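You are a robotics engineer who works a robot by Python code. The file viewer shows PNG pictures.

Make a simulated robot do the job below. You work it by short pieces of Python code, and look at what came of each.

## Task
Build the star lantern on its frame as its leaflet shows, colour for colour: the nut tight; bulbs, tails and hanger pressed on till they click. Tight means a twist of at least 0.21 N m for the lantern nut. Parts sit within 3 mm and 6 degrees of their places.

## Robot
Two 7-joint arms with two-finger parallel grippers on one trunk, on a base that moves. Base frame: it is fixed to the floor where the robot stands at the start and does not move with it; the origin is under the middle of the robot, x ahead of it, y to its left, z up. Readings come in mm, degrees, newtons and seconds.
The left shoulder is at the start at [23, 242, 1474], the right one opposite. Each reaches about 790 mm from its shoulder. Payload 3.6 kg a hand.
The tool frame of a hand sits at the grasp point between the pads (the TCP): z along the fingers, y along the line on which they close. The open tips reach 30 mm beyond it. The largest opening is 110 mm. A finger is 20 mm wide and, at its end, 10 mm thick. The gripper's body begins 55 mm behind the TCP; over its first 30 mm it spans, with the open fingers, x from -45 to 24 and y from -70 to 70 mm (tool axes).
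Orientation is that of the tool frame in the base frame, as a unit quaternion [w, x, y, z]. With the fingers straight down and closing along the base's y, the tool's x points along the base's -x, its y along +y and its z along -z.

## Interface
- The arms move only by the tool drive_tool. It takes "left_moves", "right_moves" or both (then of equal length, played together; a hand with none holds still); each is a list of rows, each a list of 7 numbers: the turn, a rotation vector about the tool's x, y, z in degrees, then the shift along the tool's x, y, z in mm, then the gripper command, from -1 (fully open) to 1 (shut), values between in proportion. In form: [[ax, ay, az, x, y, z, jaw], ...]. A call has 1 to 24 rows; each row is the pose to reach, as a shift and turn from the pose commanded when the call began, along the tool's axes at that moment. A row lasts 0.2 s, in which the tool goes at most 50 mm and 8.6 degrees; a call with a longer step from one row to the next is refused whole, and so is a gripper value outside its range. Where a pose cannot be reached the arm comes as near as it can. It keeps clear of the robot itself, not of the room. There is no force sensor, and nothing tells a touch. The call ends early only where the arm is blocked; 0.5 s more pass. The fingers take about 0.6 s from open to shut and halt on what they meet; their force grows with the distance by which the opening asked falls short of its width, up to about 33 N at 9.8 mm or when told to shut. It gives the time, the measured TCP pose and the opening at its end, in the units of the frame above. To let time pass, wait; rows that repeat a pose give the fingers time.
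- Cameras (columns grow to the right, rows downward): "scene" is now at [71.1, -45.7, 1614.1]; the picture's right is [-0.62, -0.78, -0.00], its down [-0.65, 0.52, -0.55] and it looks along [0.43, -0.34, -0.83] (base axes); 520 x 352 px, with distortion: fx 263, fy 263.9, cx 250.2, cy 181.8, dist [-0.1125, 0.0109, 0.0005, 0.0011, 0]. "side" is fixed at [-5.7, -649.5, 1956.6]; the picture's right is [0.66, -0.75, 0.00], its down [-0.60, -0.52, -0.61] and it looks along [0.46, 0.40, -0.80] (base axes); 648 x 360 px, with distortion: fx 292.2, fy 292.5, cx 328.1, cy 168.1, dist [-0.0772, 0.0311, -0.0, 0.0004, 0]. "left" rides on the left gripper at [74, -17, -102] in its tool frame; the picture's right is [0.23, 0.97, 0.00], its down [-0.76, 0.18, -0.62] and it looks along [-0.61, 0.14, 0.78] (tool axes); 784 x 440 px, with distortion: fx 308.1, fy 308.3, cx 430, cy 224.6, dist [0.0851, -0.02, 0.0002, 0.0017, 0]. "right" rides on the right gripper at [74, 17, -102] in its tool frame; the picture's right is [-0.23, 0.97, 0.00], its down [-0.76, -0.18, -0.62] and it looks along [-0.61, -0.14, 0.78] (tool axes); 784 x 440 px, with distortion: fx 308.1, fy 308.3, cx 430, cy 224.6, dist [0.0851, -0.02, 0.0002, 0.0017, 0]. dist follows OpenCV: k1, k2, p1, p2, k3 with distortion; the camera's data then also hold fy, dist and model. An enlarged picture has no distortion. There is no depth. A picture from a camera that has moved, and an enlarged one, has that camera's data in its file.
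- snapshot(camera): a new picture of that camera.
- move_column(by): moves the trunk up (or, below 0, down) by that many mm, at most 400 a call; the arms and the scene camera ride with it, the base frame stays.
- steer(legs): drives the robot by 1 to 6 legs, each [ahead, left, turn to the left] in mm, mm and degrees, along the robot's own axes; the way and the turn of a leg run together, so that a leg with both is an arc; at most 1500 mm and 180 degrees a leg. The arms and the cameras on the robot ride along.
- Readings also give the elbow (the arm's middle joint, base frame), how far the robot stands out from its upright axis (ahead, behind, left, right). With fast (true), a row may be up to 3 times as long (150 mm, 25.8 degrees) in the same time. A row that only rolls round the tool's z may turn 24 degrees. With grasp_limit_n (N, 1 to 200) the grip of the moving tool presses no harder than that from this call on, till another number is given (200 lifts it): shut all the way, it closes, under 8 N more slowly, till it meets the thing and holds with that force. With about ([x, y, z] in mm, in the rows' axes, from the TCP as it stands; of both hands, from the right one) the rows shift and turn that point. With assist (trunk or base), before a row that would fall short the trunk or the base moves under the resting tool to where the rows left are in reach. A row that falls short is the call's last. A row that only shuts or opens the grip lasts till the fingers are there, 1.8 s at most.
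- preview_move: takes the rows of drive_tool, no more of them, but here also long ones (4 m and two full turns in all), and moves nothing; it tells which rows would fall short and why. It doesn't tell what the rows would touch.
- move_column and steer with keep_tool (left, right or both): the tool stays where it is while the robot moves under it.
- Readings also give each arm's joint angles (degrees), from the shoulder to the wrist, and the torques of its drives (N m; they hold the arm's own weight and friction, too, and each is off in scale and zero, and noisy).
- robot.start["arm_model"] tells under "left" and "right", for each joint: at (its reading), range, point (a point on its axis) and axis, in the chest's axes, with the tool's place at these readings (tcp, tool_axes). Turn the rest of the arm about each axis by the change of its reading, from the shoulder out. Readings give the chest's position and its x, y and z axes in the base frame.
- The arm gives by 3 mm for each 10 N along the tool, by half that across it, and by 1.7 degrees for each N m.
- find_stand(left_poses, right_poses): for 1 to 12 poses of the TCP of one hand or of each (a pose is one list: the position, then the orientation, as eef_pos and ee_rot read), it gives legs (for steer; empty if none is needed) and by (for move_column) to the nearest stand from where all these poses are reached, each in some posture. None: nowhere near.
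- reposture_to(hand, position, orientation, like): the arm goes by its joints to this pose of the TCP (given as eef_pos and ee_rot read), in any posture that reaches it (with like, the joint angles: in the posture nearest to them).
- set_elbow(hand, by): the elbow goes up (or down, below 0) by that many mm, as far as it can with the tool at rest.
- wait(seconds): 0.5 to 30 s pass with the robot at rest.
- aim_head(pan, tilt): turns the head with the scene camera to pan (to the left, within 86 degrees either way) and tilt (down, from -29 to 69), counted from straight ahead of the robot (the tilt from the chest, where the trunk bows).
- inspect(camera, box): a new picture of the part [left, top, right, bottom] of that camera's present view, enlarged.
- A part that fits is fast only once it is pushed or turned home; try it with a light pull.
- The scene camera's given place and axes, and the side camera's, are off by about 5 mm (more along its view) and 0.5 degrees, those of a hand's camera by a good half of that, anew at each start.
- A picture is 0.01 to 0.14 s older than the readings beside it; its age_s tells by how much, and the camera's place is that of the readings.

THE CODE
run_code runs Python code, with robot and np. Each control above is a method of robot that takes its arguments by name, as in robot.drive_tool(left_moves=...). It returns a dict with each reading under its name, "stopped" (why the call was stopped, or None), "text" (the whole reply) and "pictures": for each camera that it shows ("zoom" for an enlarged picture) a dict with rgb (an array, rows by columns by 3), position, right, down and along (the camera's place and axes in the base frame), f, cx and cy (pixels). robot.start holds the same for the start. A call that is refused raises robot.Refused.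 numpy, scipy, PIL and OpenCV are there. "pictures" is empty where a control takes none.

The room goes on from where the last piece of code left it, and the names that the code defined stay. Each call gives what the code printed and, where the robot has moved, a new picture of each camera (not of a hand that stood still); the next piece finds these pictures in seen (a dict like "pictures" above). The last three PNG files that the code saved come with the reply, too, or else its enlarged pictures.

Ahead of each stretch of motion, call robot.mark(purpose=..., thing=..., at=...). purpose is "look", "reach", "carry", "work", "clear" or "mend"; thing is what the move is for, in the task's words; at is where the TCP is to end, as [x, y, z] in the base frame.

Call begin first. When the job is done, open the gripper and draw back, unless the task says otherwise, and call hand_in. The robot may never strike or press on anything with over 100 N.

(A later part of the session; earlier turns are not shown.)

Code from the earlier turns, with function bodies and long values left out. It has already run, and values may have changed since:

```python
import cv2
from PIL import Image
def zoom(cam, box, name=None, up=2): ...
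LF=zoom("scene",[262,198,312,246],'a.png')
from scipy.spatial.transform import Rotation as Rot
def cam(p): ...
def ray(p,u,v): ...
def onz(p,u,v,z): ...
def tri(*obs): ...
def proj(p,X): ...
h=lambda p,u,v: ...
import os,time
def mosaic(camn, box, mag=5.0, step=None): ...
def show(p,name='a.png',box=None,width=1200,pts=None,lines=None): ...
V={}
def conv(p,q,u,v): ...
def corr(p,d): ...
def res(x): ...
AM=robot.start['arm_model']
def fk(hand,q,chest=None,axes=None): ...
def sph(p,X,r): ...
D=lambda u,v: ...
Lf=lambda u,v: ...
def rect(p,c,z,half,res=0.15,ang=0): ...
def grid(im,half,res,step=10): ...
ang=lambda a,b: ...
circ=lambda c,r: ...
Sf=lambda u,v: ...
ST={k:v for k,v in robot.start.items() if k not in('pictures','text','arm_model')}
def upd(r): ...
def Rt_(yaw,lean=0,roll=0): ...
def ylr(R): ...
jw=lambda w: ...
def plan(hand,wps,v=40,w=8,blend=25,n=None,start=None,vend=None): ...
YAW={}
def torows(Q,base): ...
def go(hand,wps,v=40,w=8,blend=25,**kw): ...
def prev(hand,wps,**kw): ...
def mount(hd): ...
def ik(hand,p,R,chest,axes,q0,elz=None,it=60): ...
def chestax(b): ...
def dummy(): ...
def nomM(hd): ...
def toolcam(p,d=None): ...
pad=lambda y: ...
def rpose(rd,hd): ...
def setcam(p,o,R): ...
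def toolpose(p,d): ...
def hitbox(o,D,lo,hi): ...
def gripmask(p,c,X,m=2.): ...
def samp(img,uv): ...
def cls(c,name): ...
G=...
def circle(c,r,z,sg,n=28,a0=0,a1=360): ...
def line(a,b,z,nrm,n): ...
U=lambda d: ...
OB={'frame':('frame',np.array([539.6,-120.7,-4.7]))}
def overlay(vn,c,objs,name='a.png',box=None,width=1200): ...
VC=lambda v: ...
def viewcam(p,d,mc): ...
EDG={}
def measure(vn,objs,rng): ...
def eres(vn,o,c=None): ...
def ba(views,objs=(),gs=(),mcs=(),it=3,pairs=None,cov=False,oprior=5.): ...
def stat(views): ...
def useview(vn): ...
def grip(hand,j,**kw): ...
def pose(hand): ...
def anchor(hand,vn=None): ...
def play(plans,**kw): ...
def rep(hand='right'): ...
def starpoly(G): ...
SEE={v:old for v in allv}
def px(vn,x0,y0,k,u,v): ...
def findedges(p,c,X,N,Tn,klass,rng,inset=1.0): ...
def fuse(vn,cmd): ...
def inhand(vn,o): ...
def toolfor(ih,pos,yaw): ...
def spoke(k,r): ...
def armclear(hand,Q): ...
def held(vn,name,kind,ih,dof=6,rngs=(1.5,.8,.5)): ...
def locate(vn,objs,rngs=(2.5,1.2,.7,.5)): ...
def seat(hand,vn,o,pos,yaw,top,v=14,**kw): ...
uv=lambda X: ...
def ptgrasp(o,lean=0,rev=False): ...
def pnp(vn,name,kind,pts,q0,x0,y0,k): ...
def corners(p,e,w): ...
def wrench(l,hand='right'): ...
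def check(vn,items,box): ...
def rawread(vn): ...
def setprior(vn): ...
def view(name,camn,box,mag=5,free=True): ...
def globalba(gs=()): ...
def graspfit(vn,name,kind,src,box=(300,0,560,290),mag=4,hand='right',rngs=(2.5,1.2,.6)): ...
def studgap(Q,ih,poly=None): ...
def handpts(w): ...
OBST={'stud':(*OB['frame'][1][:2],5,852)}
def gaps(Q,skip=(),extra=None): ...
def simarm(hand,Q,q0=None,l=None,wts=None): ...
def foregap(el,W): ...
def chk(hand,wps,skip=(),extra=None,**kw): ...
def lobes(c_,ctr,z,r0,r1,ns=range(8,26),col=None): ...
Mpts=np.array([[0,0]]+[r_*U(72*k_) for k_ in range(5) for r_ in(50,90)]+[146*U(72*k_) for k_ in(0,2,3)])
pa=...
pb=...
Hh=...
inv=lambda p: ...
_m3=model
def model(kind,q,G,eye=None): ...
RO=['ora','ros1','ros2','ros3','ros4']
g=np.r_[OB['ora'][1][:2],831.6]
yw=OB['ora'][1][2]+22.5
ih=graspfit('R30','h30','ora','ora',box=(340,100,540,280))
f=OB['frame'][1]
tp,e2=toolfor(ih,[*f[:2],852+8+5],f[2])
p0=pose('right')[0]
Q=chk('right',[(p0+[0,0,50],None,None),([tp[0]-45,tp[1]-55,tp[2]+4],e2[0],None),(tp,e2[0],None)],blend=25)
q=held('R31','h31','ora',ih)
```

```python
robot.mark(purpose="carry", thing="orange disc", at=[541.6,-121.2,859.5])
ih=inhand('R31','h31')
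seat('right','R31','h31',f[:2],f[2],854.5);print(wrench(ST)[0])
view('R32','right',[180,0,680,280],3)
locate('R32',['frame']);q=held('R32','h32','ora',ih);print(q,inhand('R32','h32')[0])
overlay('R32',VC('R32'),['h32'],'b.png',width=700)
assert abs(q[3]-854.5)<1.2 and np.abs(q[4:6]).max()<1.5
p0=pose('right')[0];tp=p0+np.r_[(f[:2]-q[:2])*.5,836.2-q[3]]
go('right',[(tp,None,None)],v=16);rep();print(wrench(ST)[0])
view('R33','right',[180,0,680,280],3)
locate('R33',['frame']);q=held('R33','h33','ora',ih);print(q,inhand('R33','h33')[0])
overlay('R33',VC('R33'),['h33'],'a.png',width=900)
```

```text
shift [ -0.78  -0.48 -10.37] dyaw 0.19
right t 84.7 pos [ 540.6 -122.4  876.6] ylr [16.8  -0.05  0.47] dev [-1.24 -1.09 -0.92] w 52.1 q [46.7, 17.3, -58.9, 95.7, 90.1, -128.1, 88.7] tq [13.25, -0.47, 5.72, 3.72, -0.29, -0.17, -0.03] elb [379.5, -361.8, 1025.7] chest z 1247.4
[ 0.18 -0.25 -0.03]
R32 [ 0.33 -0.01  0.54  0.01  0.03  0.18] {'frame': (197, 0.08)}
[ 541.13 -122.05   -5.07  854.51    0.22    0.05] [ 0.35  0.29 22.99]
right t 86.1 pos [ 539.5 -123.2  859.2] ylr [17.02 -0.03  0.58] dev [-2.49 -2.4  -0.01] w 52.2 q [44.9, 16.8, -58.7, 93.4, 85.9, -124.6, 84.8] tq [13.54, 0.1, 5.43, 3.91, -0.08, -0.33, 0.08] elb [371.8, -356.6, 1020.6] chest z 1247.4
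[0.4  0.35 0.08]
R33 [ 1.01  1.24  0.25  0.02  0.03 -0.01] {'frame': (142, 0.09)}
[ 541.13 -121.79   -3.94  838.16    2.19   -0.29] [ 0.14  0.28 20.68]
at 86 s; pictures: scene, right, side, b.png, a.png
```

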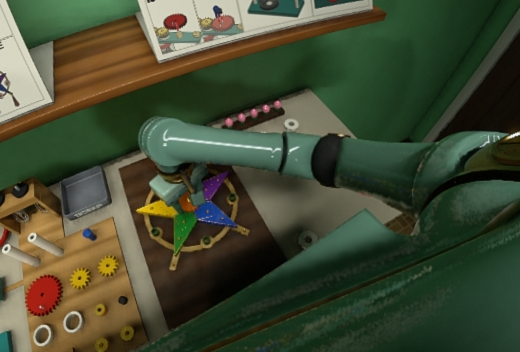

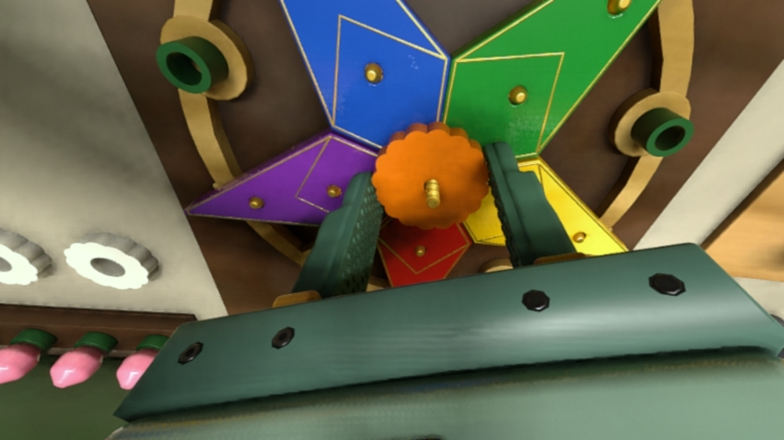

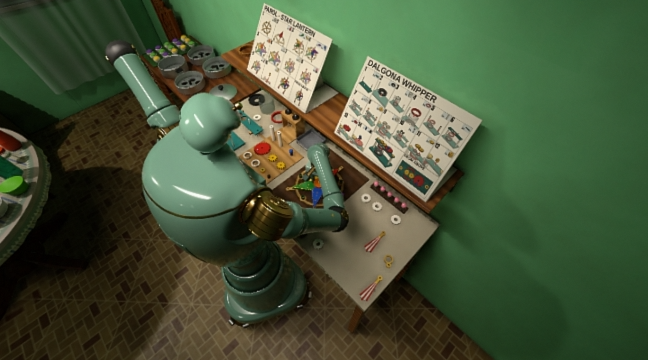

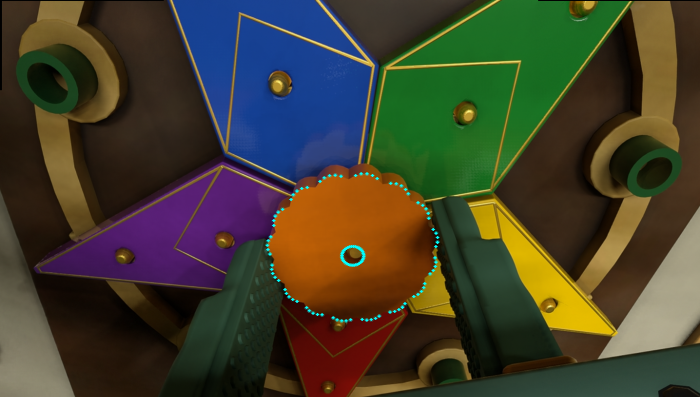

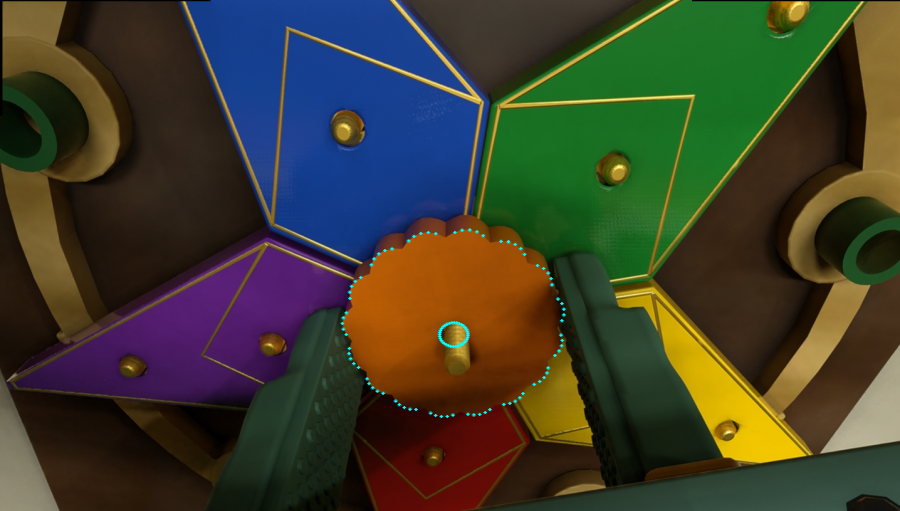

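```python
p0=pose('right')[0]
robot.mark(purpose="clear", thing="orange disc", at=(p0+[0,0,28]).tolist())
grip('right',jw(64))
g=np.r_[OB['ros4'][1][:2],832.5];yw=OB['ros4'][1][2]+30
Q=chk('right',[(p0+[0,0,29],None,None),(p0+[-50,-50,32],None,None),(g+[25,15,35],yw,jw(56)),(g+[0,0,20],yw,jw(56))],blend=12)
robot.mark(purpose="reach", thing="rosette", at=g.tolist())
play({'right':Q});rep()
check('S8',[('redF','red',0),('yelF','yel',1),('grnF','grn',2),('bluF','blu',3),('purF','pur',4)],[135,150,255,275])
OB['oraF']=('ora',np.r_[f[:2],f[2],836.,0,0])
for rng in(1.5,.8): measure('S8',['oraF'],rng);ba([],['oraF'],pairs=[('S8','oraF')],oprior=1.)
print(OB['oraF'][1])
ims=[]
for v in('L0','S1','D1'):
    c_=proj(VC(v),[536,507,815])[0];s_=VC(v)['f']/np.linalg.norm(cam(VC(v))[0]-[536,507,815])*30
    print(v,show(V[v],'t.png',[c_[0]-s_,c_[1]-s_,c_[0]+s_,c_[1]+s_],400));ims.append(np.array(Image.open('t.png'))[:390,:390])
os.remove('t.png');Image.fromarray(np.hstack(ims)).save('a.png')
```

```text
rows 11 every row is in reach | shelf 18.4 {} | end q [   9.   65.  -52.  141.   69. -102.   81.] elbow [ 195. -564. 1094.] low elbow 1025 limit margin [75. 40. 88.  3. 68. 33. 76.]
right t 89.6 pos [ 322.7 -309.8  855.1] ylr [17.25 -0.02 -0.11] dev [-1.36 -0.05  2.6 ] w 55.5 q [8.5, 64.9, -51.5, 141.3, 68.8, -102.1, 81.1] tq [4.58, 6.52, 3.97, 3.84, 0.11, -0.04, 0.07] elb [194.8, -564.5, 1093.5] chest z 1247.6
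S8 [-0.1  -0.03  0.17 -0.03 -0.   -0.  ] {'frame': (556, 0.08)}
redF [-0.23  0.16 -0.16  0.49 -0.3   0.44] 70
yelF [-0.13  0.42  0.12  0.34 -0.05 -2.68] 95
grnF [-0.5  -0.71 -0.26  1.37  0.16  2.2 ] 112
bluF [ 0.03  0.41  0.23 -0.26  0.12 -0.5 ] 137
purF [ 0.31  0.34  0.14 -0.15  0.25 -0.12] 122
[ 540.9  -121.53   -3.91  836.98   -0.38    0.06]
L0 (3138, 1084, 3.1496062992125986)
S1 (220, 895, 4.545454545454546)
D1 (222, 211, 6.557377049180328)
at 90 s; pictures: scene, right, side, b.png, a.png
```

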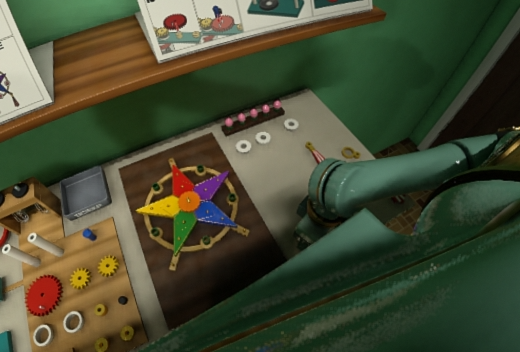

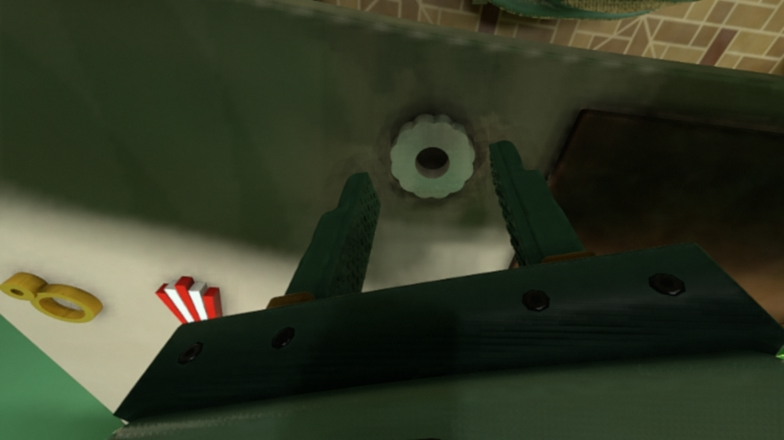

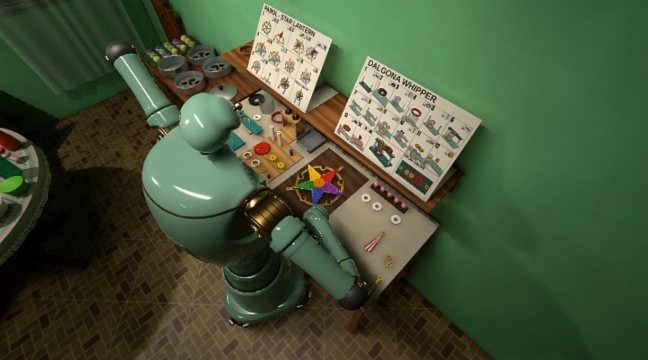

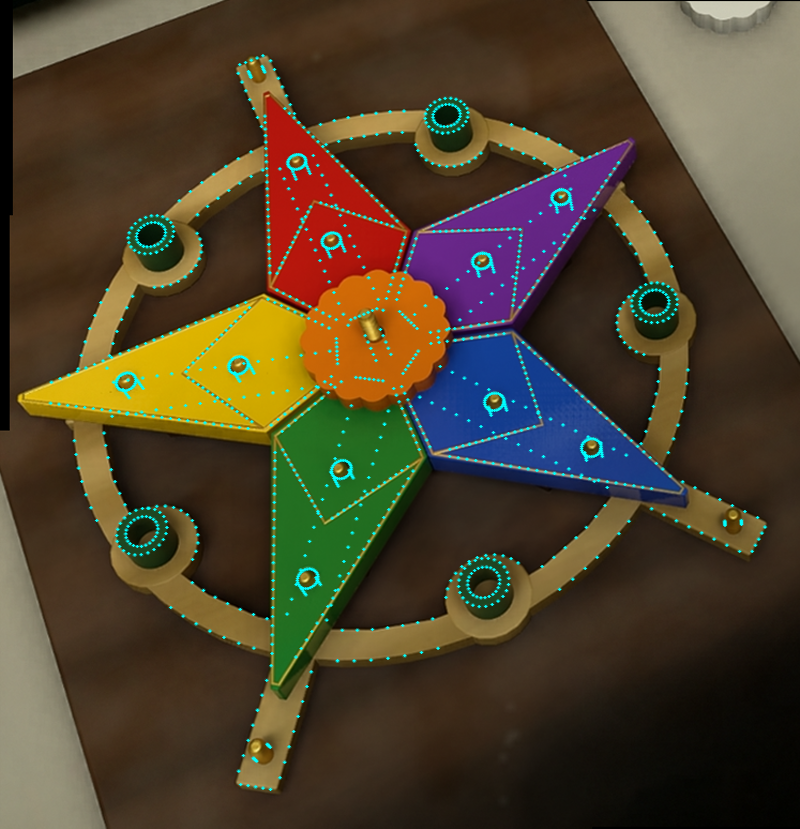

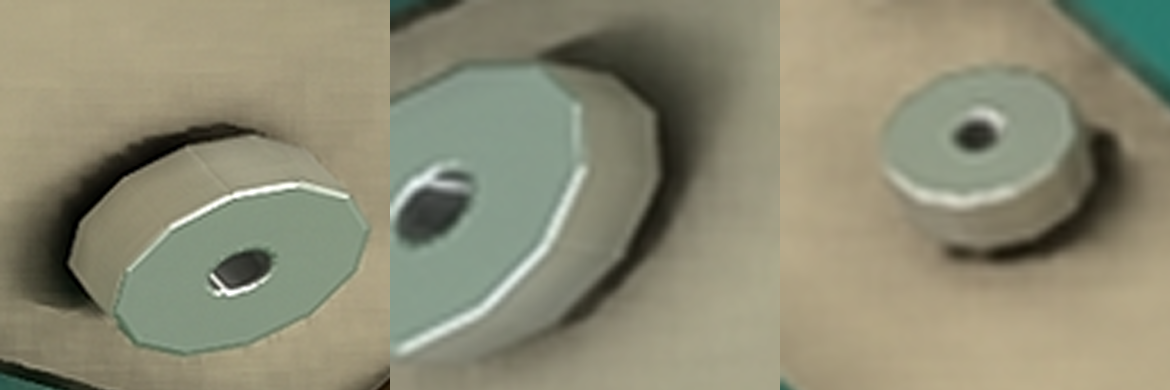

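```python
N,r_=tri(px('L0',3138,1084,3.1496,240,271),px('S1',220,895,4.54545,45,204),px('D1',222,211,6.55738,198,130));print(N,r_)
Image.fromarray(np.hstack([grid(rect(VC(v),N,N[2],28,.14),28,.14,5) for v in('L0','S1','D1')])).save('a.png')
Image.fromarray(grid(rect(VC('D1'),[560,400],812,(250,280),.5),(250,280),.5,50)).save('b.png')
print(show(V['D1'],'c.png',[60,0,700,480],1100))
```

```text
[546.11 522.28 812.75] [0.2, 0.1, 0.26]
(60, 0, 1.71875)
at 90 s; pictures: a.png, b.png, c.png
```

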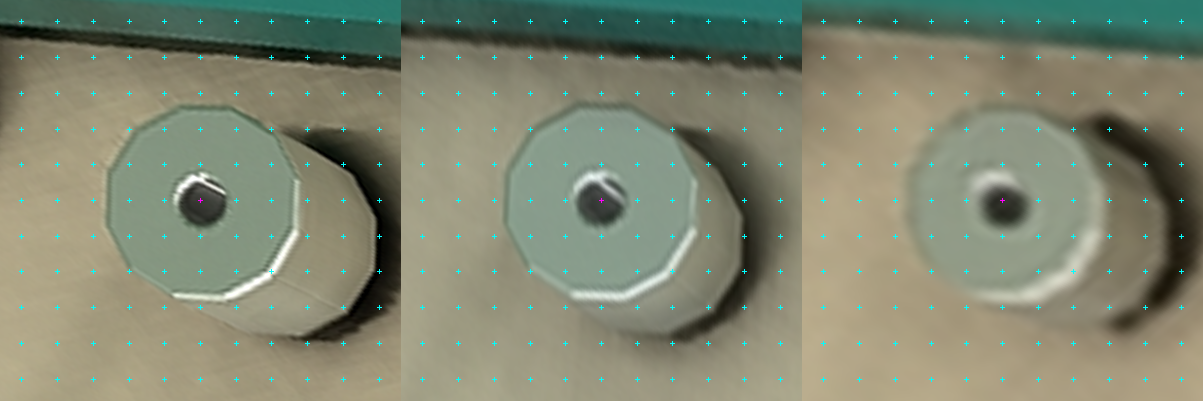

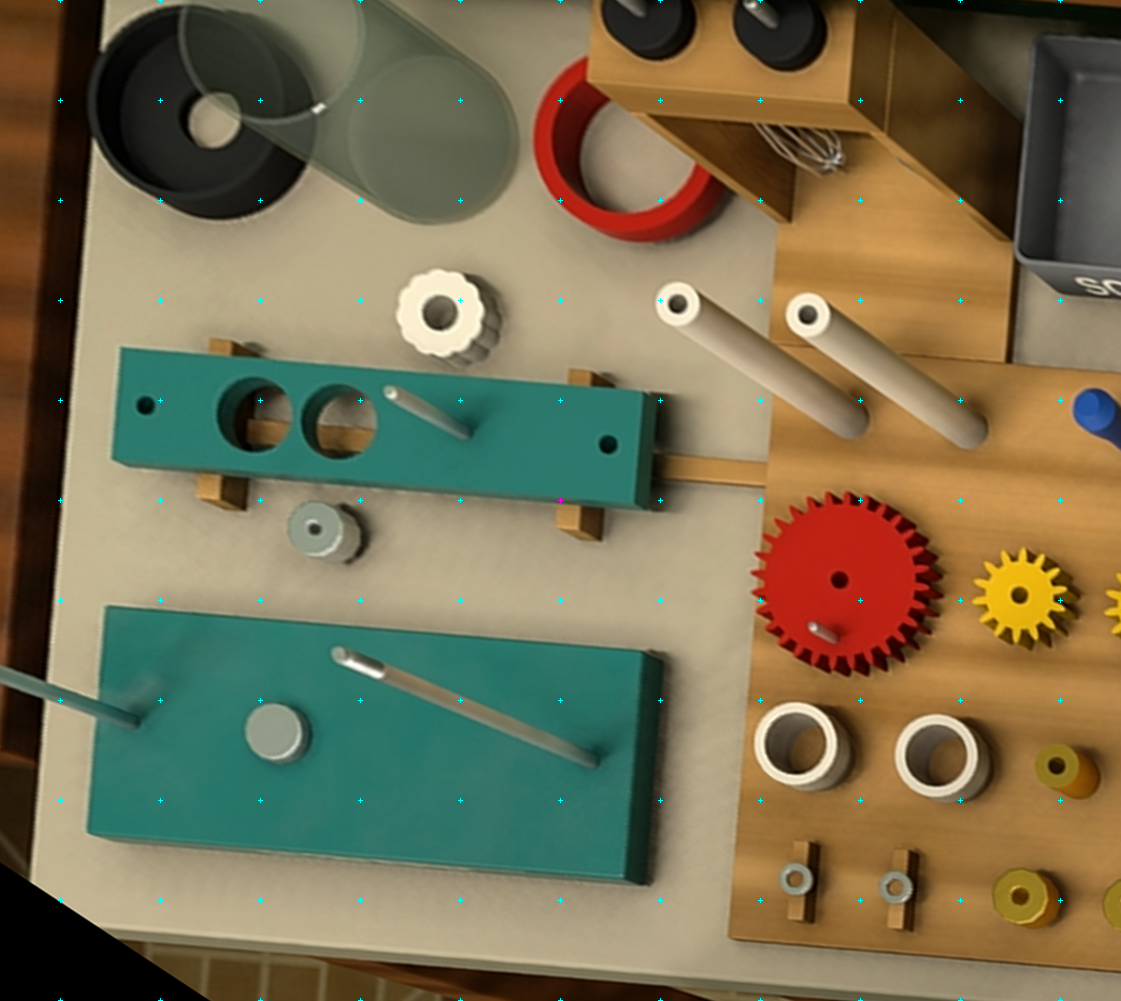

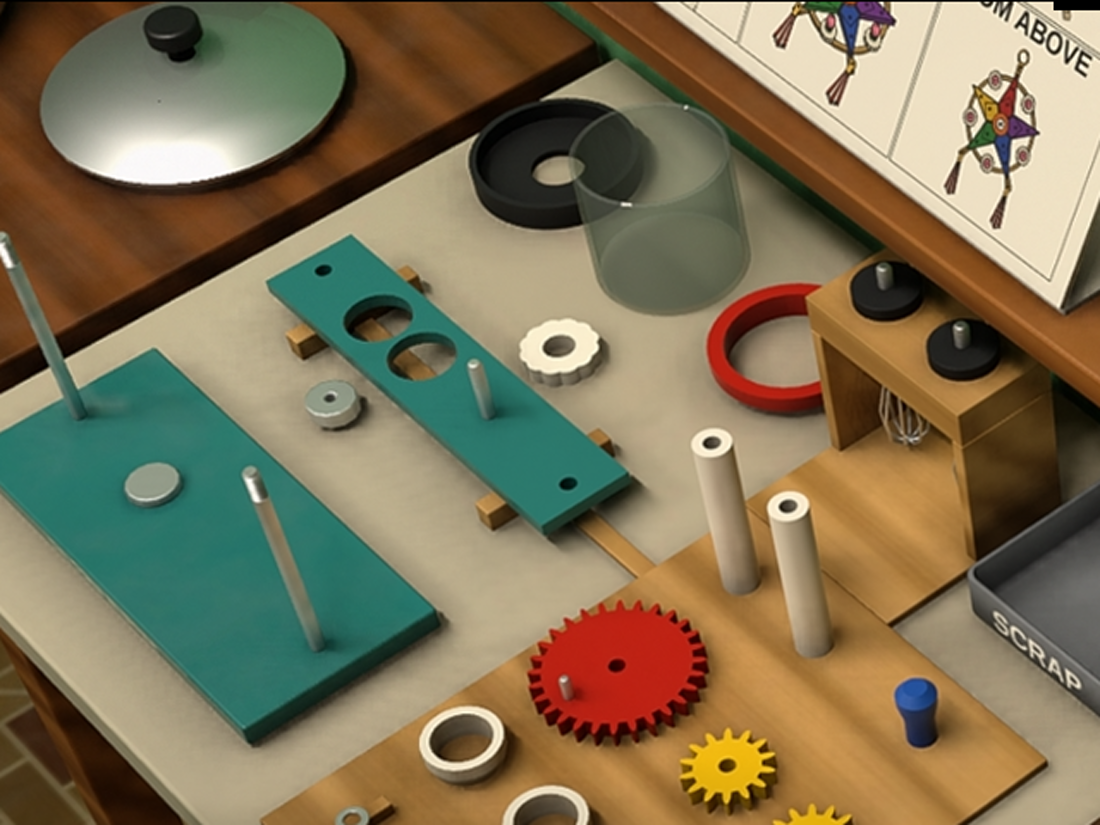

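```python
Dd=lambda u,v:px('D1',60,0,1.71875,u,v)
k1=1200/V['S1']['rgb'].shape[1];Ss=lambda u,v:px('S1',0,0,k1,u,v)
T_={'post1':tri(Dd(249,470),Ss(259,636)),'tube1':tri(Dd(789,505),Ss(534,280)),'tube2':tri(Dd(711,442),Ss(447,316)),'pin':tri(Dd(474,364),Ss(226,487)),'ros5':tri(Dd(559,345),Ss(231,444)),'plate':tri(Dd(568,483),Ss(371,453)),'knob':tri(Dd(916,688),Ss(689,268)),'gearpin':tri(Dd(564,679),Ss(548,481)),'stand':tri(Dd(808,297),Ss(363,237)),'stand2':tri(Dd(958,418),Ss(529,170)),'whisk':tri(Dd(883,266),Ss(383,173)),'glass':tri(Dd(650,156),Ss(126,320))}
for n,(X,r_) in T_.items(): print(n,X,r_)
p2=onz(*Dd(3,237),T_['post1'][0][2]);print(p2)
for n,r_ in(('post1',5),('tube1',11),('tube2',11),('pin',4),('knob',12),('gearpin',4),('glass',46)): OBST[n]=(*T_[n][0][:2],r_,T_[n][0][2]+2)
OBST['post2']=(*p2[:2],5,p2[2]+2)
for i,t in enumerate(np.linspace(0,1,7)): OBST['stand%d'%i]=(*(T_['stand'][0]*(1-t)+T_['stand2'][0]*t)[:2]+[10,0],12,T_['whisk'][0][2])
anchor('left');YAW['left']=0
wl=[([480,510,905],-3,jw(40)),([546,522,856],-3,jw(40))]
Q=chk('left',wl,blend=30)
o=simarm('left',Q);print([a[0].round(0).tolist() for a in o[::8]])
Q2=plan('left',[([530,500,888],-3,None),([525,-60,890],55,None),([541,-121,886],60,None)],start=(Q[-1,:3],Rt_(-3)))
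o2=simarm('left',Q2,q0=o[-1][0]);print([(a[0].round(0).tolist(),a[1].round(0).tolist(),round(foregap(a[1],a[2]))) for a in o2[::12]+o2[-1:]])
```

```text
post1 [427.56 379.34 941.8 ] [0.53, 0.53]
tube1 [600.08 201.08 904.56] [0.27, 0.27]
tube2 [603.73 260.37 905.65] [0.27, 0.27]
pin [589.62 439.88 856.31] [0.36, 0.36]
ros5 [655.68 463.18 808.82] [0.4, 0.4]
plate [583.15 367.72 821.31] [0.13, 0.13]
knob [591.92 115.07 841.66] [0.49, 0.49]
gearpin [488.12 258.42 829.76] [0.91, 0.91]
stand [708.09 302.55 901.87] [1.51, 1.51]
stand2 [694.79 179.99 906.88] [0.25, 0.25]
whisk [730.61 266.03 930.14] [0.53, 0.53]
glass [747.3  473.37 878.25] [0.19, 0.19]
[447.84 606.11 941.8 ]
rows 12 left hand would fall short: row 11, 12 (row 11: joint 1 at its end (1 is at the shoulder); short by 8.0 mm and 0.0 degrees; another posture of the arm reaches the last pose; with assist the robot looks for a place from which the rows are in reach) | shelf 64.0 {} | end q [-80. 155. -33.  63.  36.  50.  97.] elbow [ 444.  337. 1244.] low elbow 1244 limit margin [-14.  -8.  78.   4. 117. 114.  75.]
[[-5.0, 133.0, -69.0, 140.0, 40.0, -10.0, 69.0], [-20.0, 136.0, -53.0, 132.0, 46.0, -2.0, 70.0], [-38.0, 143.0, -42.0, 119.0, 47.0, 11.0, 74.0], [-51.0, 150.0, -37.0, 105.0, 43.0, 25.0, 80.0], [-63.0, 154.0, -35.0, 88.0, 39.0, 38.0, 87.0], [-74.0, 155.0, -33.0, 72.0, 37.0, 46.0, 94.0]]
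[([-76.0, 156.0, -33.0, 69.0, 36.0, 48.0, 96.0], [447.0, 331.0, 1263.0], 60), ([-66.0, 168.0, -31.0, 92.0, 47.0, 36.0, 102.0], [461.0, 272.0, 1317.0], 51), ([-63.0, 182.0, -24.0, 104.0, 62.0, 28.0, 116.0], [466.0, 191.0, 1336.0], 43), ([-61.0, 200.0, -18.0, 109.0, 71.0, 29.0, 136.0], [449.0, 92.0, 1338.0], 36), ([-59.0, 221.0, -15.0, 105.0, 69.0, 36.0, 167.0], [397.0, -5.0, 1324.0], 32), ([-59.0, 238.0, -17.0, 93.0, 61.0, 47.0, 201.0], [335.0, -68.0, 1295.0], 27), ([-67.0, 243.0, -26.0, 76.0, 50.0, 54.0, 227.0], [322.0, -79.0, 1266.0], 17), ([-69.0, 243.0, -27.0, 73.0, 48.0, 55.0, 230.0], [323.0, -79.0, 1262.0], 16)]
at 90 s; pictures: scene, side
```

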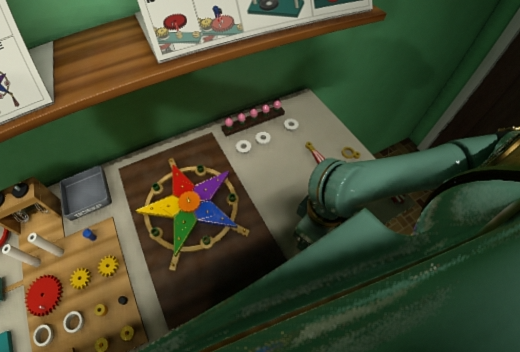

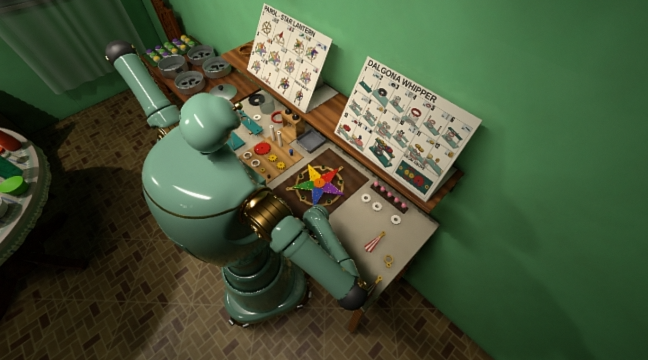

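```python
ch=np.array(ST['chest position']);ax=ST['chest axes'];q0=np.array(ST['left_joint angles'])
def selfmotion(hand,q,sgn,n=90):
    out=[];q=q.copy();t0,R0,_,_=fk(hand,q,ch,ax);prevn=None
    for i in range(n):
        t,R,pts,axs=fk(hand,q,ch,ax);J=np.vstack([np.cross(axs,t-pts).T/1000,axs.T]);nv=np.linalg.svd(J)[2][-1]
        nv*=np.sign(nv[0])*sgn if prevn is None else np.sign(nv@prevn);prevn=nv
        er=np.r_[(t0-t)/1000,Rot.from_matrix(R0@R.T).as_rotvec()];q=q+np.degrees(np.linalg.pinv(J)@er)+3*nv;out.append((q.copy(),pts[3]))
    return out
for sg in(1,-1): print(sg,[(a[0].round(0).tolist(),a[1].round(0).tolist()) for a in selfmotion('left',q0,sg)[9::12]])
for Tp in([340,490,990],[400,492,960]):
  for guess,elz in(([35,60,-55,120,90,-100,60],1120),([20,75,-50,120,80,-80,60],1180)):
    q1,er,el=ik('left',np.array(Tp,float),Rt_(-3),ch,ax,guess,elz)
    path=np.array([fk('left',q0+(q1-q0)*t,ch,ax)[0] for t in np.linspace(0,1,9)])
    Qa=plan('left',[([500,515,905],-3,None),([546,522,856],-3,None),([530,500,888],-3,None),([525,-60,890],55,None),([541,-121,886],60,None)],start=(np.array(Tp,float),Rt_(-3)))
    o=simarm('left',Qa,q0=q1);print(Tp,q1.round(0),round(er,1),el.round(0),'\n  joint path',path.round(0).tolist(),'\n  then',[(a[0].round(0).tolist(),a[1].round(0).tolist()) for a in o[::30]+o[-1:]],min(foregap(a[1],a[2]) for a in o))
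```

```text
1 [([8.0, 132.0, -77.0, 142.0, 58.0, -17.0, 50.0], [170.0, 443.0, 1434.0]), ([27.0, 130.0, -86.0, 142.0, 76.0, -31.0, 34.0], [108.0, 449.0, 1415.0]), ([53.0, 131.0, -98.0, 142.0, 86.0, -50.0, 30.0], [36.0, 448.0, 1370.0]), ([78.0, 135.0, -109.0, 142.0, 92.0, -72.0, 29.0], [-24.0, 434.0, 1303.0]), ([102.0, 142.0, -116.0, 142.0, 99.0, -96.0, 31.0], [-60.0, 406.0, 1216.0]), ([122.0, 151.0, -118.0, 142.0, 107.0, -123.0, 37.0], [-62.0, 368.0, 1124.0]), ([137.0, 158.0, -118.0, 142.0, 119.0, -150.0, 48.0], [-37.0, 333.0, 1054.0])]
-1 [([-5.0, 134.0, -72.0, 142.0, 17.0, -10.0, 90.0], [212.0, 435.0, 1439.0]), ([-10.0, 136.0, -70.0, 142.0, -7.0, -9.0, 116.0], [229.0, 430.0, 1439.0]), ([-15.0, 137.0, -68.0, 142.0, -31.0, -11.0, 142.0], [249.0, 425.0, 1438.0]), ([-24.0, 140.0, -66.0, 142.0, -52.0, -18.0, 169.0], [282.0, 415.0, 1433.0]), ([-41.0, 147.0, -62.0, 142.0, -61.0, -35.0, 192.0], [348.0, 389.0, 1408.0]), ([-61.0, 156.0, -62.0, 142.0, -57.0, -58.0, 209.0], [418.0, 348.0, 1350.0]), ([-79.0, 165.0, -64.0, 142.0, -48.0, -82.0, 224.0], [458.0, 304.0, 1270.0])]
[340, 490, 990] [ 139.  126. -125.  120.  118. -131.   44.] 0.0 [  58.  458. 1120.] 
  joint path [[221.0, 421.0, 960.0], [242.0, 476.0, 973.0], [246.0, 516.0, 985.0], [243.0, 538.0, 988.0], [242.0, 542.0, 983.0], [252.0, 534.0, 974.0], [272.0, 519.0, 970.0], [303.0, 502.0, 974.0], [340.0, 490.0, 990.0]] 
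  then [([142.0, 124.0, -129.0, 118.0, 116.0, -129.0, 43.0], [71.0, 462.0, 1119.0]), ([201.0, 125.0, -188.0, 81.0, 93.0, -115.0, 35.0], [243.0, 444.0, 1076.0]), ([212.0, 142.0, -218.0, 109.0, 95.0, -131.0, 119.0], [303.0, 371.0, 1027.0]), ([227.0, 181.0, -239.0, 83.0, 85.0, -134.0, 169.0], [385.0, 160.0, 1023.0]), ([230.0, 188.0, -239.0, 73.0, 80.0, -129.0, 167.0], [389.0, 122.0, 1036.0])] 15.646713623671019
[340, 490, 990] [ 120.  120. -116.  120.  113. -111.   36.] 0.0 [  51.  476. 1180.] 
  joint path [[221.0, 421.0, 960.0], [242.0, 466.0, 967.0], [251.0, 500.0, 973.0], [256.0, 521.0, 975.0], [261.0, 529.0, 973.0], [272.0, 526.0, 969.0], [289.0, 516.0, 969.0], [313.0, 503.0, 975.0], [340.0, 490.0, 990.0]] 
  then [([121.0, 117.0, -119.0, 118.0, 112.0, -109.0, 35.0], [65.0, 481.0, 1182.0]), ([111.0, 67.0, -147.0, 81.0, 121.0, -58.0, 20.0], [305.0, 473.0, 1258.0]), ([113.0, 33.0, -149.0, 109.0, 102.0, -45.0, 107.0], [430.0, 352.0, 1303.0]), ([105.0, -9.0, -136.0, 83.0, 124.0, -53.0, 152.0], [470.0, 121.0, 1274.0]), ([102.0, -15.0, -134.0, 73.0, 129.0, -57.0, 152.0], [463.0, 92.0, 1256.0])] 9.57159774734231
[400, 492, 960] [ -27.   61.   37.  110.  109. -122.   41.] 0.0 [ 113.  474. 1120.] 
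  joint path [[221.0, 421.0, 960.0], [278.0, 423.0, 930.0], [335.0, 415.0, 911.0], [384.0, 406.0, 904.0], [422.0, 402.0, 909.0], [445.0, 409.0, 921.0], [450.0, 427.0, 936.0], [435.0, 456.0, 950.0], [400.0, 492.0, 960.0]] 
  then [([-23.0, 63.0, 32.0, 107.0, 108.0, -119.0, 39.0], [126.0, 477.0, 1121.0]), ([20.0, 53.0, -13.0, 93.0, 94.0, -118.0, 56.0], [241.0, 439.0, 1067.0]), ([38.0, 30.0, -46.0, 107.0, 95.0, -135.0, 137.0], [332.0, 329.0, 1018.0]), ([49.0, -8.0, -59.0, 74.0, 80.0, -129.0, 168.0], [389.0, 125.0, 1035.0]), ([50.0, -8.0, -59.0, 73.0, 80.0, -129.0, 167.0], [389.0, 122.0, 1037.0])] 15.646714513175965
[400, 492, 960] [ 132.  109. -134.  110.  108. -103.   35.] 0.0 [ 112.  494. 1180.] 
  joint path [[221.0, 421.0, 960.0], [238.0, 468.0, 960.0], [247.0, 502.0, 955.0], [256.0, 520.0, 945.0], [271.0, 524.0, 932.0], [295.0, 520.0, 922.0], [327.0, 510.0, 922.0], [363.0, 499.0, 934.0], [400.0, 492.0, 960.0]] 
  then [([134.0, 106.0, -138.0, 107.0, 108.0, -99.0, 33.0], [128.0, 498.0, 1188.0]), ([119.0, 59.0, -158.0, 93.0, 117.0, -49.0, 40.0], [333.0, 454.0, 1287.0]), ([116.0, 15.0, -154.0, 107.0, 108.0, -35.0, 120.0], [462.0, 258.0, 1327.0]), ([106.0, -18.0, -141.0, 74.0, 136.0, -51.0, 146.0], [456.0, 77.0, 1274.0]), ([105.0, -19.0, -141.0, 73.0, 137.0, -51.0, 147.0], [456.0, 75.0, 1272.0])] 9.06058817700859
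at 90 s; pictures: none, as the robot has not moved
```

```python
HP=handpts(110)
def swing(qa,qb):
    best=1e3;low=1e4;P=[]
    for t in np.linspace(0,1,25):
        tc,R,pts,_=fk('left',qa+(qb-qa)*t,ch,ax);X=HP@R.T+tc;P.append(tc);low=min(low,X[:,2].min())
        for n in('post1','post2'):
            x,y,r_,top=OBST[n];best=min(best,np.hypot(np.maximum(np.hypot(X[:,0]-x,X[:,1]-y)-r_,0),np.maximum(X[:,2]-top,0)).min())
    return round(best),round(low),np.array(P)[::6].round(0).tolist()
for Tp in([260,500,1000],[300,500,1020],[330,500,1030],[300,530,990],[360,500,1030]):
    for elz in(1150,1200):
        q1,er,el=ik('left',np.array(Tp,float),Rt_(-3),ch,ax,[-27,61,37,110,109,-122,41],elz)
        Qa=plan('left',[([500,515,915],-3,None),([546,522,856],-3,None),([530,500,888],-3,None),([525,-60,890],50,None),([541,-121,886],50,None)],start=(np.array(Tp,float),Rt_(-3)))
        o=simarm('left',Qa,q0=q1);qs=np.array([a[0] for a in o]);lo,hi=np.array(AM['left']['range']).T
        print(Tp,q1.round(0),round(er,1),el.round(0),swing(q0,q1),'end',qs[-1].round(0),'low elbow',round(min(a[1][2] for a in o)),np.minimum(qs-lo,hi-qs).min(0).round(0))
```

```text
[260, 500, 1000] [ -59.   44.   71.  126.  118. -124.   31.] 0.0 [ -17.  427. 1150.] (0, 859, [[221.0, 421.0, 960.0], [325.0, 350.0, 897.0], [392.0, 312.0, 900.0], [387.0, 378.0, 938.0], [260.0, 500.0, 1000.0]]) end [-72. 202.  34.  73. 145. -47. 131.] low elbow 1148 [ -9. -55.  78.  20.  19.  42.  41.]
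[260, 500, 1000] [ -66.   45.   73.  126.  116. -116.   28.] 0.0 [ -21.  433. 1175.] (0, 852, [[221.0, 421.0, 960.0], [320.0, 346.0, 894.0], [384.0, 305.0, 893.0], [380.0, 373.0, 929.0], [260.0, 500.0, 1000.0]]) end [-79. 194.  46.  73. 128. -58. 143.] low elbow 1173 [-13. -47.  76.  20.  34.  49.  27.]
[300, 500, 1020] [ -54.   51.   70.  123.  124. -130.   40.] 0.0 [  21.  452. 1150.] (0, 866, [[221.0, 421.0, 960.0], [331.0, 367.0, 904.0], [402.0, 333.0, 912.0], [404.0, 387.0, 958.0], [300.0, 500.0, 1020.0]]) end [-71. 204.  31.  73. 150. -45. 127.] low elbow 1147 [ -6. -57.  80.  23.  14.  36.  45.]
[300, 500, 1020] [ -66.   54.   75.  123.  120. -117.   34.] 0.0 [  14.  460. 1187.] (0, 861, [[221.0, 421.0, 960.0], [325.0, 360.0, 900.0], [393.0, 321.0, 901.0], [397.0, 379.0, 943.0], [300.0, 500.0, 1020.0]]) end [-81. 192.  50.  73. 124. -62. 145.] low elbow 1186 [-15. -45.  75.  23.  38.  48.  24.]
[330, 500, 1030] [ -49.   57.   67.  120.  126. -133.   45.] 0.0 [  51.  467. 1150.] (17, 869, [[221.0, 421.0, 960.0], [335.0, 382.0, 909.0], [411.0, 352.0, 920.0], [418.0, 396.0, 969.0], [330.0, 500.0, 1030.0]]) end [  53.   -7.  -64.   73.   83. -125.  158.] low elbow 1027 [20. 16. 83. 26. 40. 32.  9.]
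[330, 500, 1030] [ -66.   60.   75.  120.  122. -117.   37.] 0.0 [  42.  476. 1197.] (0, 864, [[221.0, 421.0, 960.0], [329.0, 371.0, 903.0], [401.0, 335.0, 905.0], [412.0, 386.0, 950.0], [330.0, 500.0, 1030.0]]) end [-83. 191.  53.  73. 122. -64. 147.] low elbow 1196 [-17. -44.  75.  26.  39.  49.  22.]
[300, 530, 990] [ -55.   52.   66.  116.  115. -121.   28.] 0.0 [  22.  453. 1150.] (10, 857, [[221.0, 421.0, 960.0], [335.0, 378.0, 900.0], [413.0, 353.0, 899.0], [414.0, 415.0, 935.0], [300.0, 530.0, 990.0]]) end [-73. 202.  35.  73. 143. -48. 132.] low elbow 1150 [ -9. -55.  84.  30.  21.  45.  39.]
[300, 530, 990] [ -66.   55.   70.  116.  114. -109.   24.] 0.0 [  19.  462. 1186.] (1, 852, [[221.0, 421.0, 960.0], [328.0, 372.0, 896.0], [400.0, 342.0, 887.0], [403.0, 406.0, 919.0], [300.0, 530.0, 990.0]]) end [-82. 192.  51.  73. 123. -63. 146.] low elbow 1187 [-16. -45.  80.  30.  37.  56.  23.]
[360, 500, 1030] [ -43.   61.   60.  117.  126. -134.   48.] 0.0 [  80.  478. 1150.] (10, 871, [[221.0, 421.0, 960.0], [338.0, 397.0, 913.0], [418.0, 372.0, 925.0], [433.0, 407.0, 974.0], [360.0, 500.0, 1030.0]]) end [  52.   -7.  -63.   73.   83. -126.  158.] low elbow 1024 [26. 16. 84. 29. 41. 31.  9.]
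[360, 500, 1030] [ -63.   65.   72.  117.  122. -116.   39.] 0.0 [  71.  487. 1200.] (8, 865, [[221.0, 421.0, 960.0], [333.0, 385.0, 907.0], [410.0, 352.0, 908.0], [427.0, 395.0, 953.0], [360.0, 500.0, 1030.0]]) end [-83. 191.  53.  73. 121. -65. 147.] low elbow 1201 [-17. -44.  78.  29.  39.  51.  22.]
at 90 s; pictures: none, as the robot has not moved
```

```python
def swing(qa,qb):
    best=1e3;sh=1e3;P=[];low=1e4
    for t in np.linspace(0,1,25):
        tc,R,pts,_=fk('left',qa+(qb-qa)*t,ch,ax);X=HP@R.T+tc;P.append(tc);low=min(low,X[:,2].min());sh=min(sh,foregap(pts[3],pts[5]),583-(X[:,:2]@U(-4.72)).max())
        for n in('post1','post2'):
            x,y,r_,top=OBST[n];best=min(best,np.hypot(np.maximum(np.hypot(X[:,0]-x,X[:,1]-y)-r_,0),np.maximum(X[:,2]-top,0)).min())
    P=np.array(P);return round(best),round(sh),round(low),round(np.linalg.norm(np.diff(P,axis=0),axis=1).sum()),P[::6].round(0).tolist()
for A_ in([300,500,1000],[340,520,1020],[380,510,1010],[400,500,1000],[280,560,1020]):
    qa=simarm('left',plan('left',[(A_,-3,None)]))[-1][0]
    for B_,elz in(([400,500,1010],1130),([450,510,1000],1130),([480,515,990],1120)):
        q1,er,el=ik('left',np.array(B_,float),Rt_(-3),ch,ax,[-10,61,25,105,109,-122,45],elz)
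        print(A_,qa.round(0),B_,q1.round(0),swing(qa,q1))
```

```text
[300, 500, 1000] [-25. 148. -60. 123.  34.  23.  69.] [400, 500, 1010] [ -26.   63.   44.  111.  121. -134.   48.] (0, 105, 869, 346, [[300.0, 500.0, 1000.0], [399.0, 471.0, 921.0], [461.0, 443.0, 922.0], [462.0, 450.0, 967.0], [400.0, 500.0, 1010.0]])
[300, 500, 1000] [-25. 148. -60. 123.  34.  23.  69.] [450, 510, 1000] [  -7.   67.   24.  100.  117. -131.   45.] (23, 90, 887, 272, [[300.0, 500.0, 1000.0], [405.0, 509.0, 940.0], [472.0, 504.0, 943.0], [482.0, 500.0, 974.0], [450.0, 510.0, 1000.0]])
[300, 500, 1000] [-25. 148. -60. 123.  34.  23.  69.] [480, 515, 990] [   8.   65.   12.   93.  113. -132.   43.] (0, 82, 897, 248, [[300.0, 500.0, 1000.0], [406.0, 532.0, 952.0], [474.0, 543.0, 956.0], [491.0, 532.0, 976.0], [480.0, 515.0, 990.0]])
[340, 520, 1020] [-31. 153. -58. 115.  31.  34.  72.] [400, 500, 1010] [ -26.   63.   44.  111.  121. -134.   48.] (7, 94, 873, 333, [[340.0, 520.0, 1020.0], [428.0, 491.0, 928.0], [478.0, 462.0, 923.0], [467.0, 460.0, 966.0], [400.0, 500.0, 1010.0]])
[340, 520, 1020] [-31. 153. -58. 115.  31.  34.  72.] [450, 510, 1000] [  -7.   67.   24.  100.  117. -131.   45.] (0, 83, 896, 249, [[340.0, 520.0, 1020.0], [434.0, 530.0, 953.0], [487.0, 526.0, 950.0], [486.0, 512.0, 975.0], [450.0, 510.0, 1000.0]])
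[340, 520, 1020] [-31. 153. -58. 115.  31.  34.  72.] [480, 515, 990] [   8.   65.   12.   93.  113. -132.   43.] (13, 79, 911, 231, [[340.0, 520.0, 1020.0], [434.0, 555.0, 968.0], [487.0, 567.0, 966.0], [492.0, 546.0, 978.0], [480.0, 515.0, 990.0]])
[380, 510, 1010] [-37. 155. -52. 112.  33.  36.  77.] [400, 500, 1010] [ -26.   63.   44.  111.  121. -134.   48.] (16, 86, 875, 299, [[380.0, 510.0, 1010.0], [452.0, 486.0, 928.0], [488.0, 464.0, 926.0], [469.0, 463.0, 968.0], [400.0, 500.0, 1010.0]])
[380, 510, 1010] [-37. 155. -52. 112.  33.  36.  77.] [450, 510, 1000] [  -7.   67.   24.  100.  117. -131.   45.] (7, 77, 902, 214, [[380.0, 510.0, 1010.0], [460.0, 527.0, 956.0], [498.0, 529.0, 956.0], [487.0, 516.0, 978.0], [450.0, 510.0, 1000.0]])
[380, 510, 1010] [-37. 155. -52. 112.  33.  36.  77.] [480, 515, 990] [   8.   65.   12.   93.  113. -132.   43.] (13, 76, 919, 204, [[380.0, 510.0, 1010.0], [461.0, 553.0, 973.0], [497.0, 572.0, 975.0], [492.0, 551.0, 982.0], [480.0, 515.0, 990.0]])
[400, 500, 1000] [-40. 157. -49. 110.  35.  35.  79.] [400, 500, 1010] [ -26.   63.   44.  111.  121. -134.   48.] (17, 82, 876, 279, [[400.0, 500.0, 1000.0], [464.0, 481.0, 926.0], [493.0, 464.0, 927.0], [470.0, 465.0, 970.0], [400.0, 500.0, 1010.0]])
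[400, 500, 1000] [-40. 157. -49. 110.  35.  35.  79.] [450, 510, 1000] [  -7.   67.   24.  100.  117. -131.   45.] (17, 74, 904, 197, [[400.0, 500.0, 1000.0], [473.0, 521.0, 955.0], [503.0, 529.0, 959.0], [488.0, 518.0, 980.0], [450.0, 510.0, 1000.0]])
[400, 500, 1000] [-40. 157. -49. 110.  35.  35.  79.] [480, 515, 990] [   8.   65.   12.   93.  113. -132.   43.] (13, 74, 923, 195, [[400.0, 500.0, 1000.0], [475.0, 548.0, 973.0], [502.0, 573.0, 979.0], [492.0, 553.0, 984.0], [480.0, 515.0, 990.0]])
[280, 560, 1020] [-25. 145. -68. 111.  25.  35.  66.] [400, 500, 1010] [ -26.   63.   44.  111.  121. -134.   48.] (9, 104, 854, 395, [[280.0, 560.0, 1020.0], [393.0, 524.0, 915.0], [460.0, 479.0, 904.0], [461.0, 463.0, 953.0], [400.0, 500.0, 1010.0]])
[280, 560, 1020] [-25. 145. -68. 111.  25.  35.  66.] [450, 510, 1000] [  -7.   67.   24.  100.  117. -131.   45.] (0, 91, 874, 321, [[280.0, 560.0, 1020.0], [395.0, 561.0, 937.0], [467.0, 541.0, 928.0], [480.0, 514.0, 960.0], [450.0, 510.0, 1000.0]])
[280, 560, 1020] [-25. 145. -68. 111.  25.  35.  66.] [480, 515, 990] [   8.   65.   12.   93.  113. -132.   43.] (18, 83, 885, 302, [[280.0, 560.0, 1020.0], [394.0, 584.0, 948.0], [467.0, 578.0, 941.0], [488.0, 545.0, 962.0], [480.0, 515.0, 990.0]])
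at 90 s; pictures: none, as the robot has not moved
```

```python
res_=[]
for x in(300,350,400,440):
  for y in(520,560,600):
    for z in(1010,1050,1090):
      for elz in(z+100,z+140):
        q1,er,el=ik('left',np.array([x,y,z],float),Rt_(-3),ch,ax,[-10,61,25,105,109,-122,45],elz,it=25)
        if er>.5 or q1[1]>88 or abs(q1[5])>155: continue
        s_=swing(q0,q1);res_.append((min(s_[0],s_[1]),[x,y,z],q1.round(0).tolist(),el.round(0).tolist(),s_))
res_.sort(key=lambda a:-a[0])
for a in res_[:8]: print(a)
```

```text
(31, [440, 600, 1090], [-2.0, 78.0, 31.0, 82.0, 129.0, -142.0, 37.0], [184.0, 500.0, 1190.0], (31, 90, 897, 425, [[221.0, 421.0, 960.0], [367.0, 501.0, 950.0], [466.0, 539.0, 1000.0], [484.0, 565.0, 1059.0], [440.0, 600.0, 1090.0]]))
(26, [440, 600, 1050], [3.0, 70.0, 28.0, 82.0, 121.0, -144.0, 35.0], [188.0, 490.0, 1150.0], (26, 88, 892, 418, [[221.0, 421.0, 960.0], [371.0, 495.0, 944.0], [473.0, 534.0, 990.0], [488.0, 566.0, 1041.0], [440.0, 600.0, 1050.0]]))
(25, [350, 520, 1090], [-55.0, 65.0, 79.0, 114.0, 139.0, -140.0, 50.0], [77.0, 487.0, 1190.0], (25, 127, 876, 471, [[221.0, 421.0, 960.0], [348.0, 399.0, 917.0], [427.0, 374.0, 937.0], [434.0, 417.0, 1004.0], [350.0, 520.0, 1090.0]]))
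(25, [440, 600, 1010], [7.0, 62.0, 28.0, 81.0, 113.0, -145.0, 33.0], [196.0, 473.0, 1110.0], (25, 81, 888, 436, [[221.0, 421.0, 960.0], [380.0, 489.0, 939.0], [487.0, 530.0, 986.0], [497.0, 570.0, 1028.0], [440.0, 600.0, 1010.0]]))
(24, [440, 560, 1090], [-13.0, 77.0, 39.0, 92.0, 133.0, -141.0, 45.0], [171.0, 500.0, 1190.0], (24, 91, 893, 412, [[221.0, 421.0, 960.0], [360.0, 476.0, 942.0], [457.0, 495.0, 981.0], [481.0, 515.0, 1042.0], [440.0, 560.0, 1090.0]]))
(23, [350, 520, 1090], [-66.0, 66.0, 85.0, 114.0, 136.0, -131.0, 44.0], [70.0, 488.0, 1212.0], (23, 127, 872, 484, [[221.0, 421.0, 960.0], [346.0, 391.0, 912.0], [425.0, 362.0, 927.0], [433.0, 412.0, 992.0], [350.0, 520.0, 1090.0]]))
(23, [440, 600, 1090], [-41.0, 84.0, 58.0, 82.0, 128.0, -125.0, 28.0], [171.0, 505.0, 1230.0], (23, 76, 889, 464, [[221.0, 421.0, 960.0], [372.0, 482.0, 939.0], [479.0, 504.0, 971.0], [501.0, 540.0, 1029.0], [440.0, 600.0, 1090.0]]))
(20, [400, 520, 1090], [-66.0, 75.0, 82.0, 107.0, 133.0, -126.0, 44.0], [116.0, 501.0, 1225.0], (20, 107, 874, 466, [[221.0, 421.0, 960.0], [353.0, 411.0, 917.0], [441.0, 387.0, 931.0], [461.0, 425.0, 994.0], [400.0, 520.0, 1090.0]]))
at 90 s; pictures: none, as the robot has not moved
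```

```python
sm=selfmotion('left',q0,1,70);lo,hi=np.array(AM['left']['range']).T
Qa=plan('left',[([500,515,915],-3,None),([546,522,856],-3,None)],blend=30)
Qb=plan('left',[([535,510,888],-3,None),([525,-60,890],50,None),([541,-121,886],50,None)],start=(Qa[-1,:3],Rt_(-3)))
for i in(15,25,35,42,50,56):
    o=simarm('left',Qa,q0=sm[i][0]);qs=np.array([a[0] for a in o]);print(round(sm[i][1][2]-1438),'nut',qs[-1].round(0),o[-1][1].round(0),np.minimum(qs-lo,hi-qs).min(0).round(0),'max step',np.abs(np.diff(qs,axis=0)).max(0).round(1)*4)
    sm2=selfmotion('left',qs[-1],-1,70);print('    self-motion',[(a[0].round(0).tolist(),round(a[1][2])) for a in sm2[19::25]])
```

```text
-10 nut [-79. 121.  30.  64. 139. -52.  -2.] [ 340.  453. 1238.] [-13.  17.  71.   4.  25.  92. 133.] max step [43.2 18.8 60.4 10.  12.  23.6 12. ]
    self-motion [([-103.0, 113.0, 75.0, 64.0, 117.0, -69.0, 10.0], 1195), ([-139.0, 117.0, 134.0, 64.0, 100.0, -89.0, 17.0], 1132), ([-151.0, 141.0, 189.0, 64.0, 72.0, -119.0, 14.0], 1041)]
-35 nut [ 44.  65. -51.  64. 101. -87.  16.] [ 277.  464. 1136.] [ 98.  19.  60.   4.  55.  77. 140.] max step [ 3.6  8.   6.  10.   6.   7.6  3.2]
    self-motion [([28.0, 48.0, -6.0, 64.0, 82.0, -110.0, 17.0], 1067), ([38.0, 21.0, 39.0, 64.0, 39.0, -126.0, -3.0], 1018), ([58.0, 8.0, 74.0, 64.0, -12.0, -110.0, -34.0], 1062)]
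-77 nut [ 60.  68. -78.  64. 109. -77.  14.] [ 288.  470. 1167.] [109.  19.  49.   4.  54.  84. 140.] max step [ 1.2  6.8  4.  10.   4.   3.6  3.6]
    self-motion [([35.0, 59.0, -31.0, 64.0, 94.0, -96.0, 17.0], 1111), ([31.0, 32.0, 21.0, 64.0, 61.0, -124.0, 9.0], 1025), ([48.0, 13.0, 58.0, 64.0, 11.0, -120.0, -20.0], 1034)]
-116 nut [ 71.  68. -95.  64. 114. -72.  12.] [ 296.  470. 1184.] [ 94.  17.  42.   4.  50.  86. 139.] max step [ 2.   6.8  2.4 10.   2.8  2.8  4.4]
    self-motion [([42.0, 64.0, -48.0, 64.0, 100.0, -88.0, 16.0], 1135), ([29.0, 41.0, 7.0, 64.0, 73.0, -118.0, 15.0], 1044), ([43.0, 17.0, 48.0, 64.0, 26.0, -124.0, -11.0], 1023)]
-169 nut [  83.   67. -115.   64.  121.  -65.    9.] [ 308.  468. 1202.] [ 75.  13.  32.   4.  43.  81. 137.] max step [ 4.   7.2  0.8 10.   4.   4.4  5.6]
    self-motion [([54.0, 67.0, -67.0, 64.0, 106.0, -81.0, 15.0], 1158), ([29.0, 50.0, -10.0, 64.0, 84.0, -108.0, 17.0], 1074), ([37.0, 23.0, 36.0, 64.0, 43.0, -127.0, -1.0], 1018)]
-214 nut [  92.   64. -129.   64.  127.  -60.    6.] [ 319.  464. 1217.] [ 59.   9.  16.   4.  37.  70. 135.] max step [ 6.   8.   2.8 10.   6.   6.4  6.4]
    self-motion [([63.0, 68.0, -82.0, 64.0, 111.0, -76.0, 13.0], 1174), ([32.0, 57.0, -23.0, 64.0, 91.0, -100.0, 17.0], 1099), ([33.0, 29.0, 26.0, 64.0, 55.0, -126.0, 7.0], 1021)]
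at 90 s; pictures: none, as the robot has not moved
```

```python
robot.mark(purpose="reach", thing="lantern nut", at=[546,522,833])
r=upd(robot.set_elbow(hand='left',by=-60));anchor('left');rep('left')
wl=[([500,515,915],-3,jw(42)),([546,522,856],-3,jw(42))]
Q=chk('left',wl,blend=30)
o=simarm('left',Q);o2=simarm('left',Qb,q0=o[-1][0]);print(o2[-1][0].round(0),o2[-1][1].round(0),min(a[1][2] for a in o2),min(foregap(a[1],a[2]) for a in o2))
```

```text
left t 91.3 pos [220.4 420.1 960.4] ylr [ 0.11 -0.   -0.11] dev [0. 0. 0.] w 109.8 q [45.3, 130.3, -94.6, 141.6, 83.9, -44.4, 30.0] tq [-1.89, 8.66, 3.64, 1.17, 0.01, -0.1, 0.12] elb [47.8, 448.8, 1383.6] chest z 1246.7
rows 12 every row is in reach | shelf 67.7 {} | end q [ 51.  66. -63.  63. 105. -83.  15.] elbow [ 281.  467. 1150.] low elbow 1150 limit margin [109.  19.  55.   4.  55.  80. 141.]
[  67.   -3.  -84.   73.   95. -107.  159.] [ 439.  149. 1098.] 1095.2790155711614 15.671653516074002
at 91 s; pictures: scene, side
```

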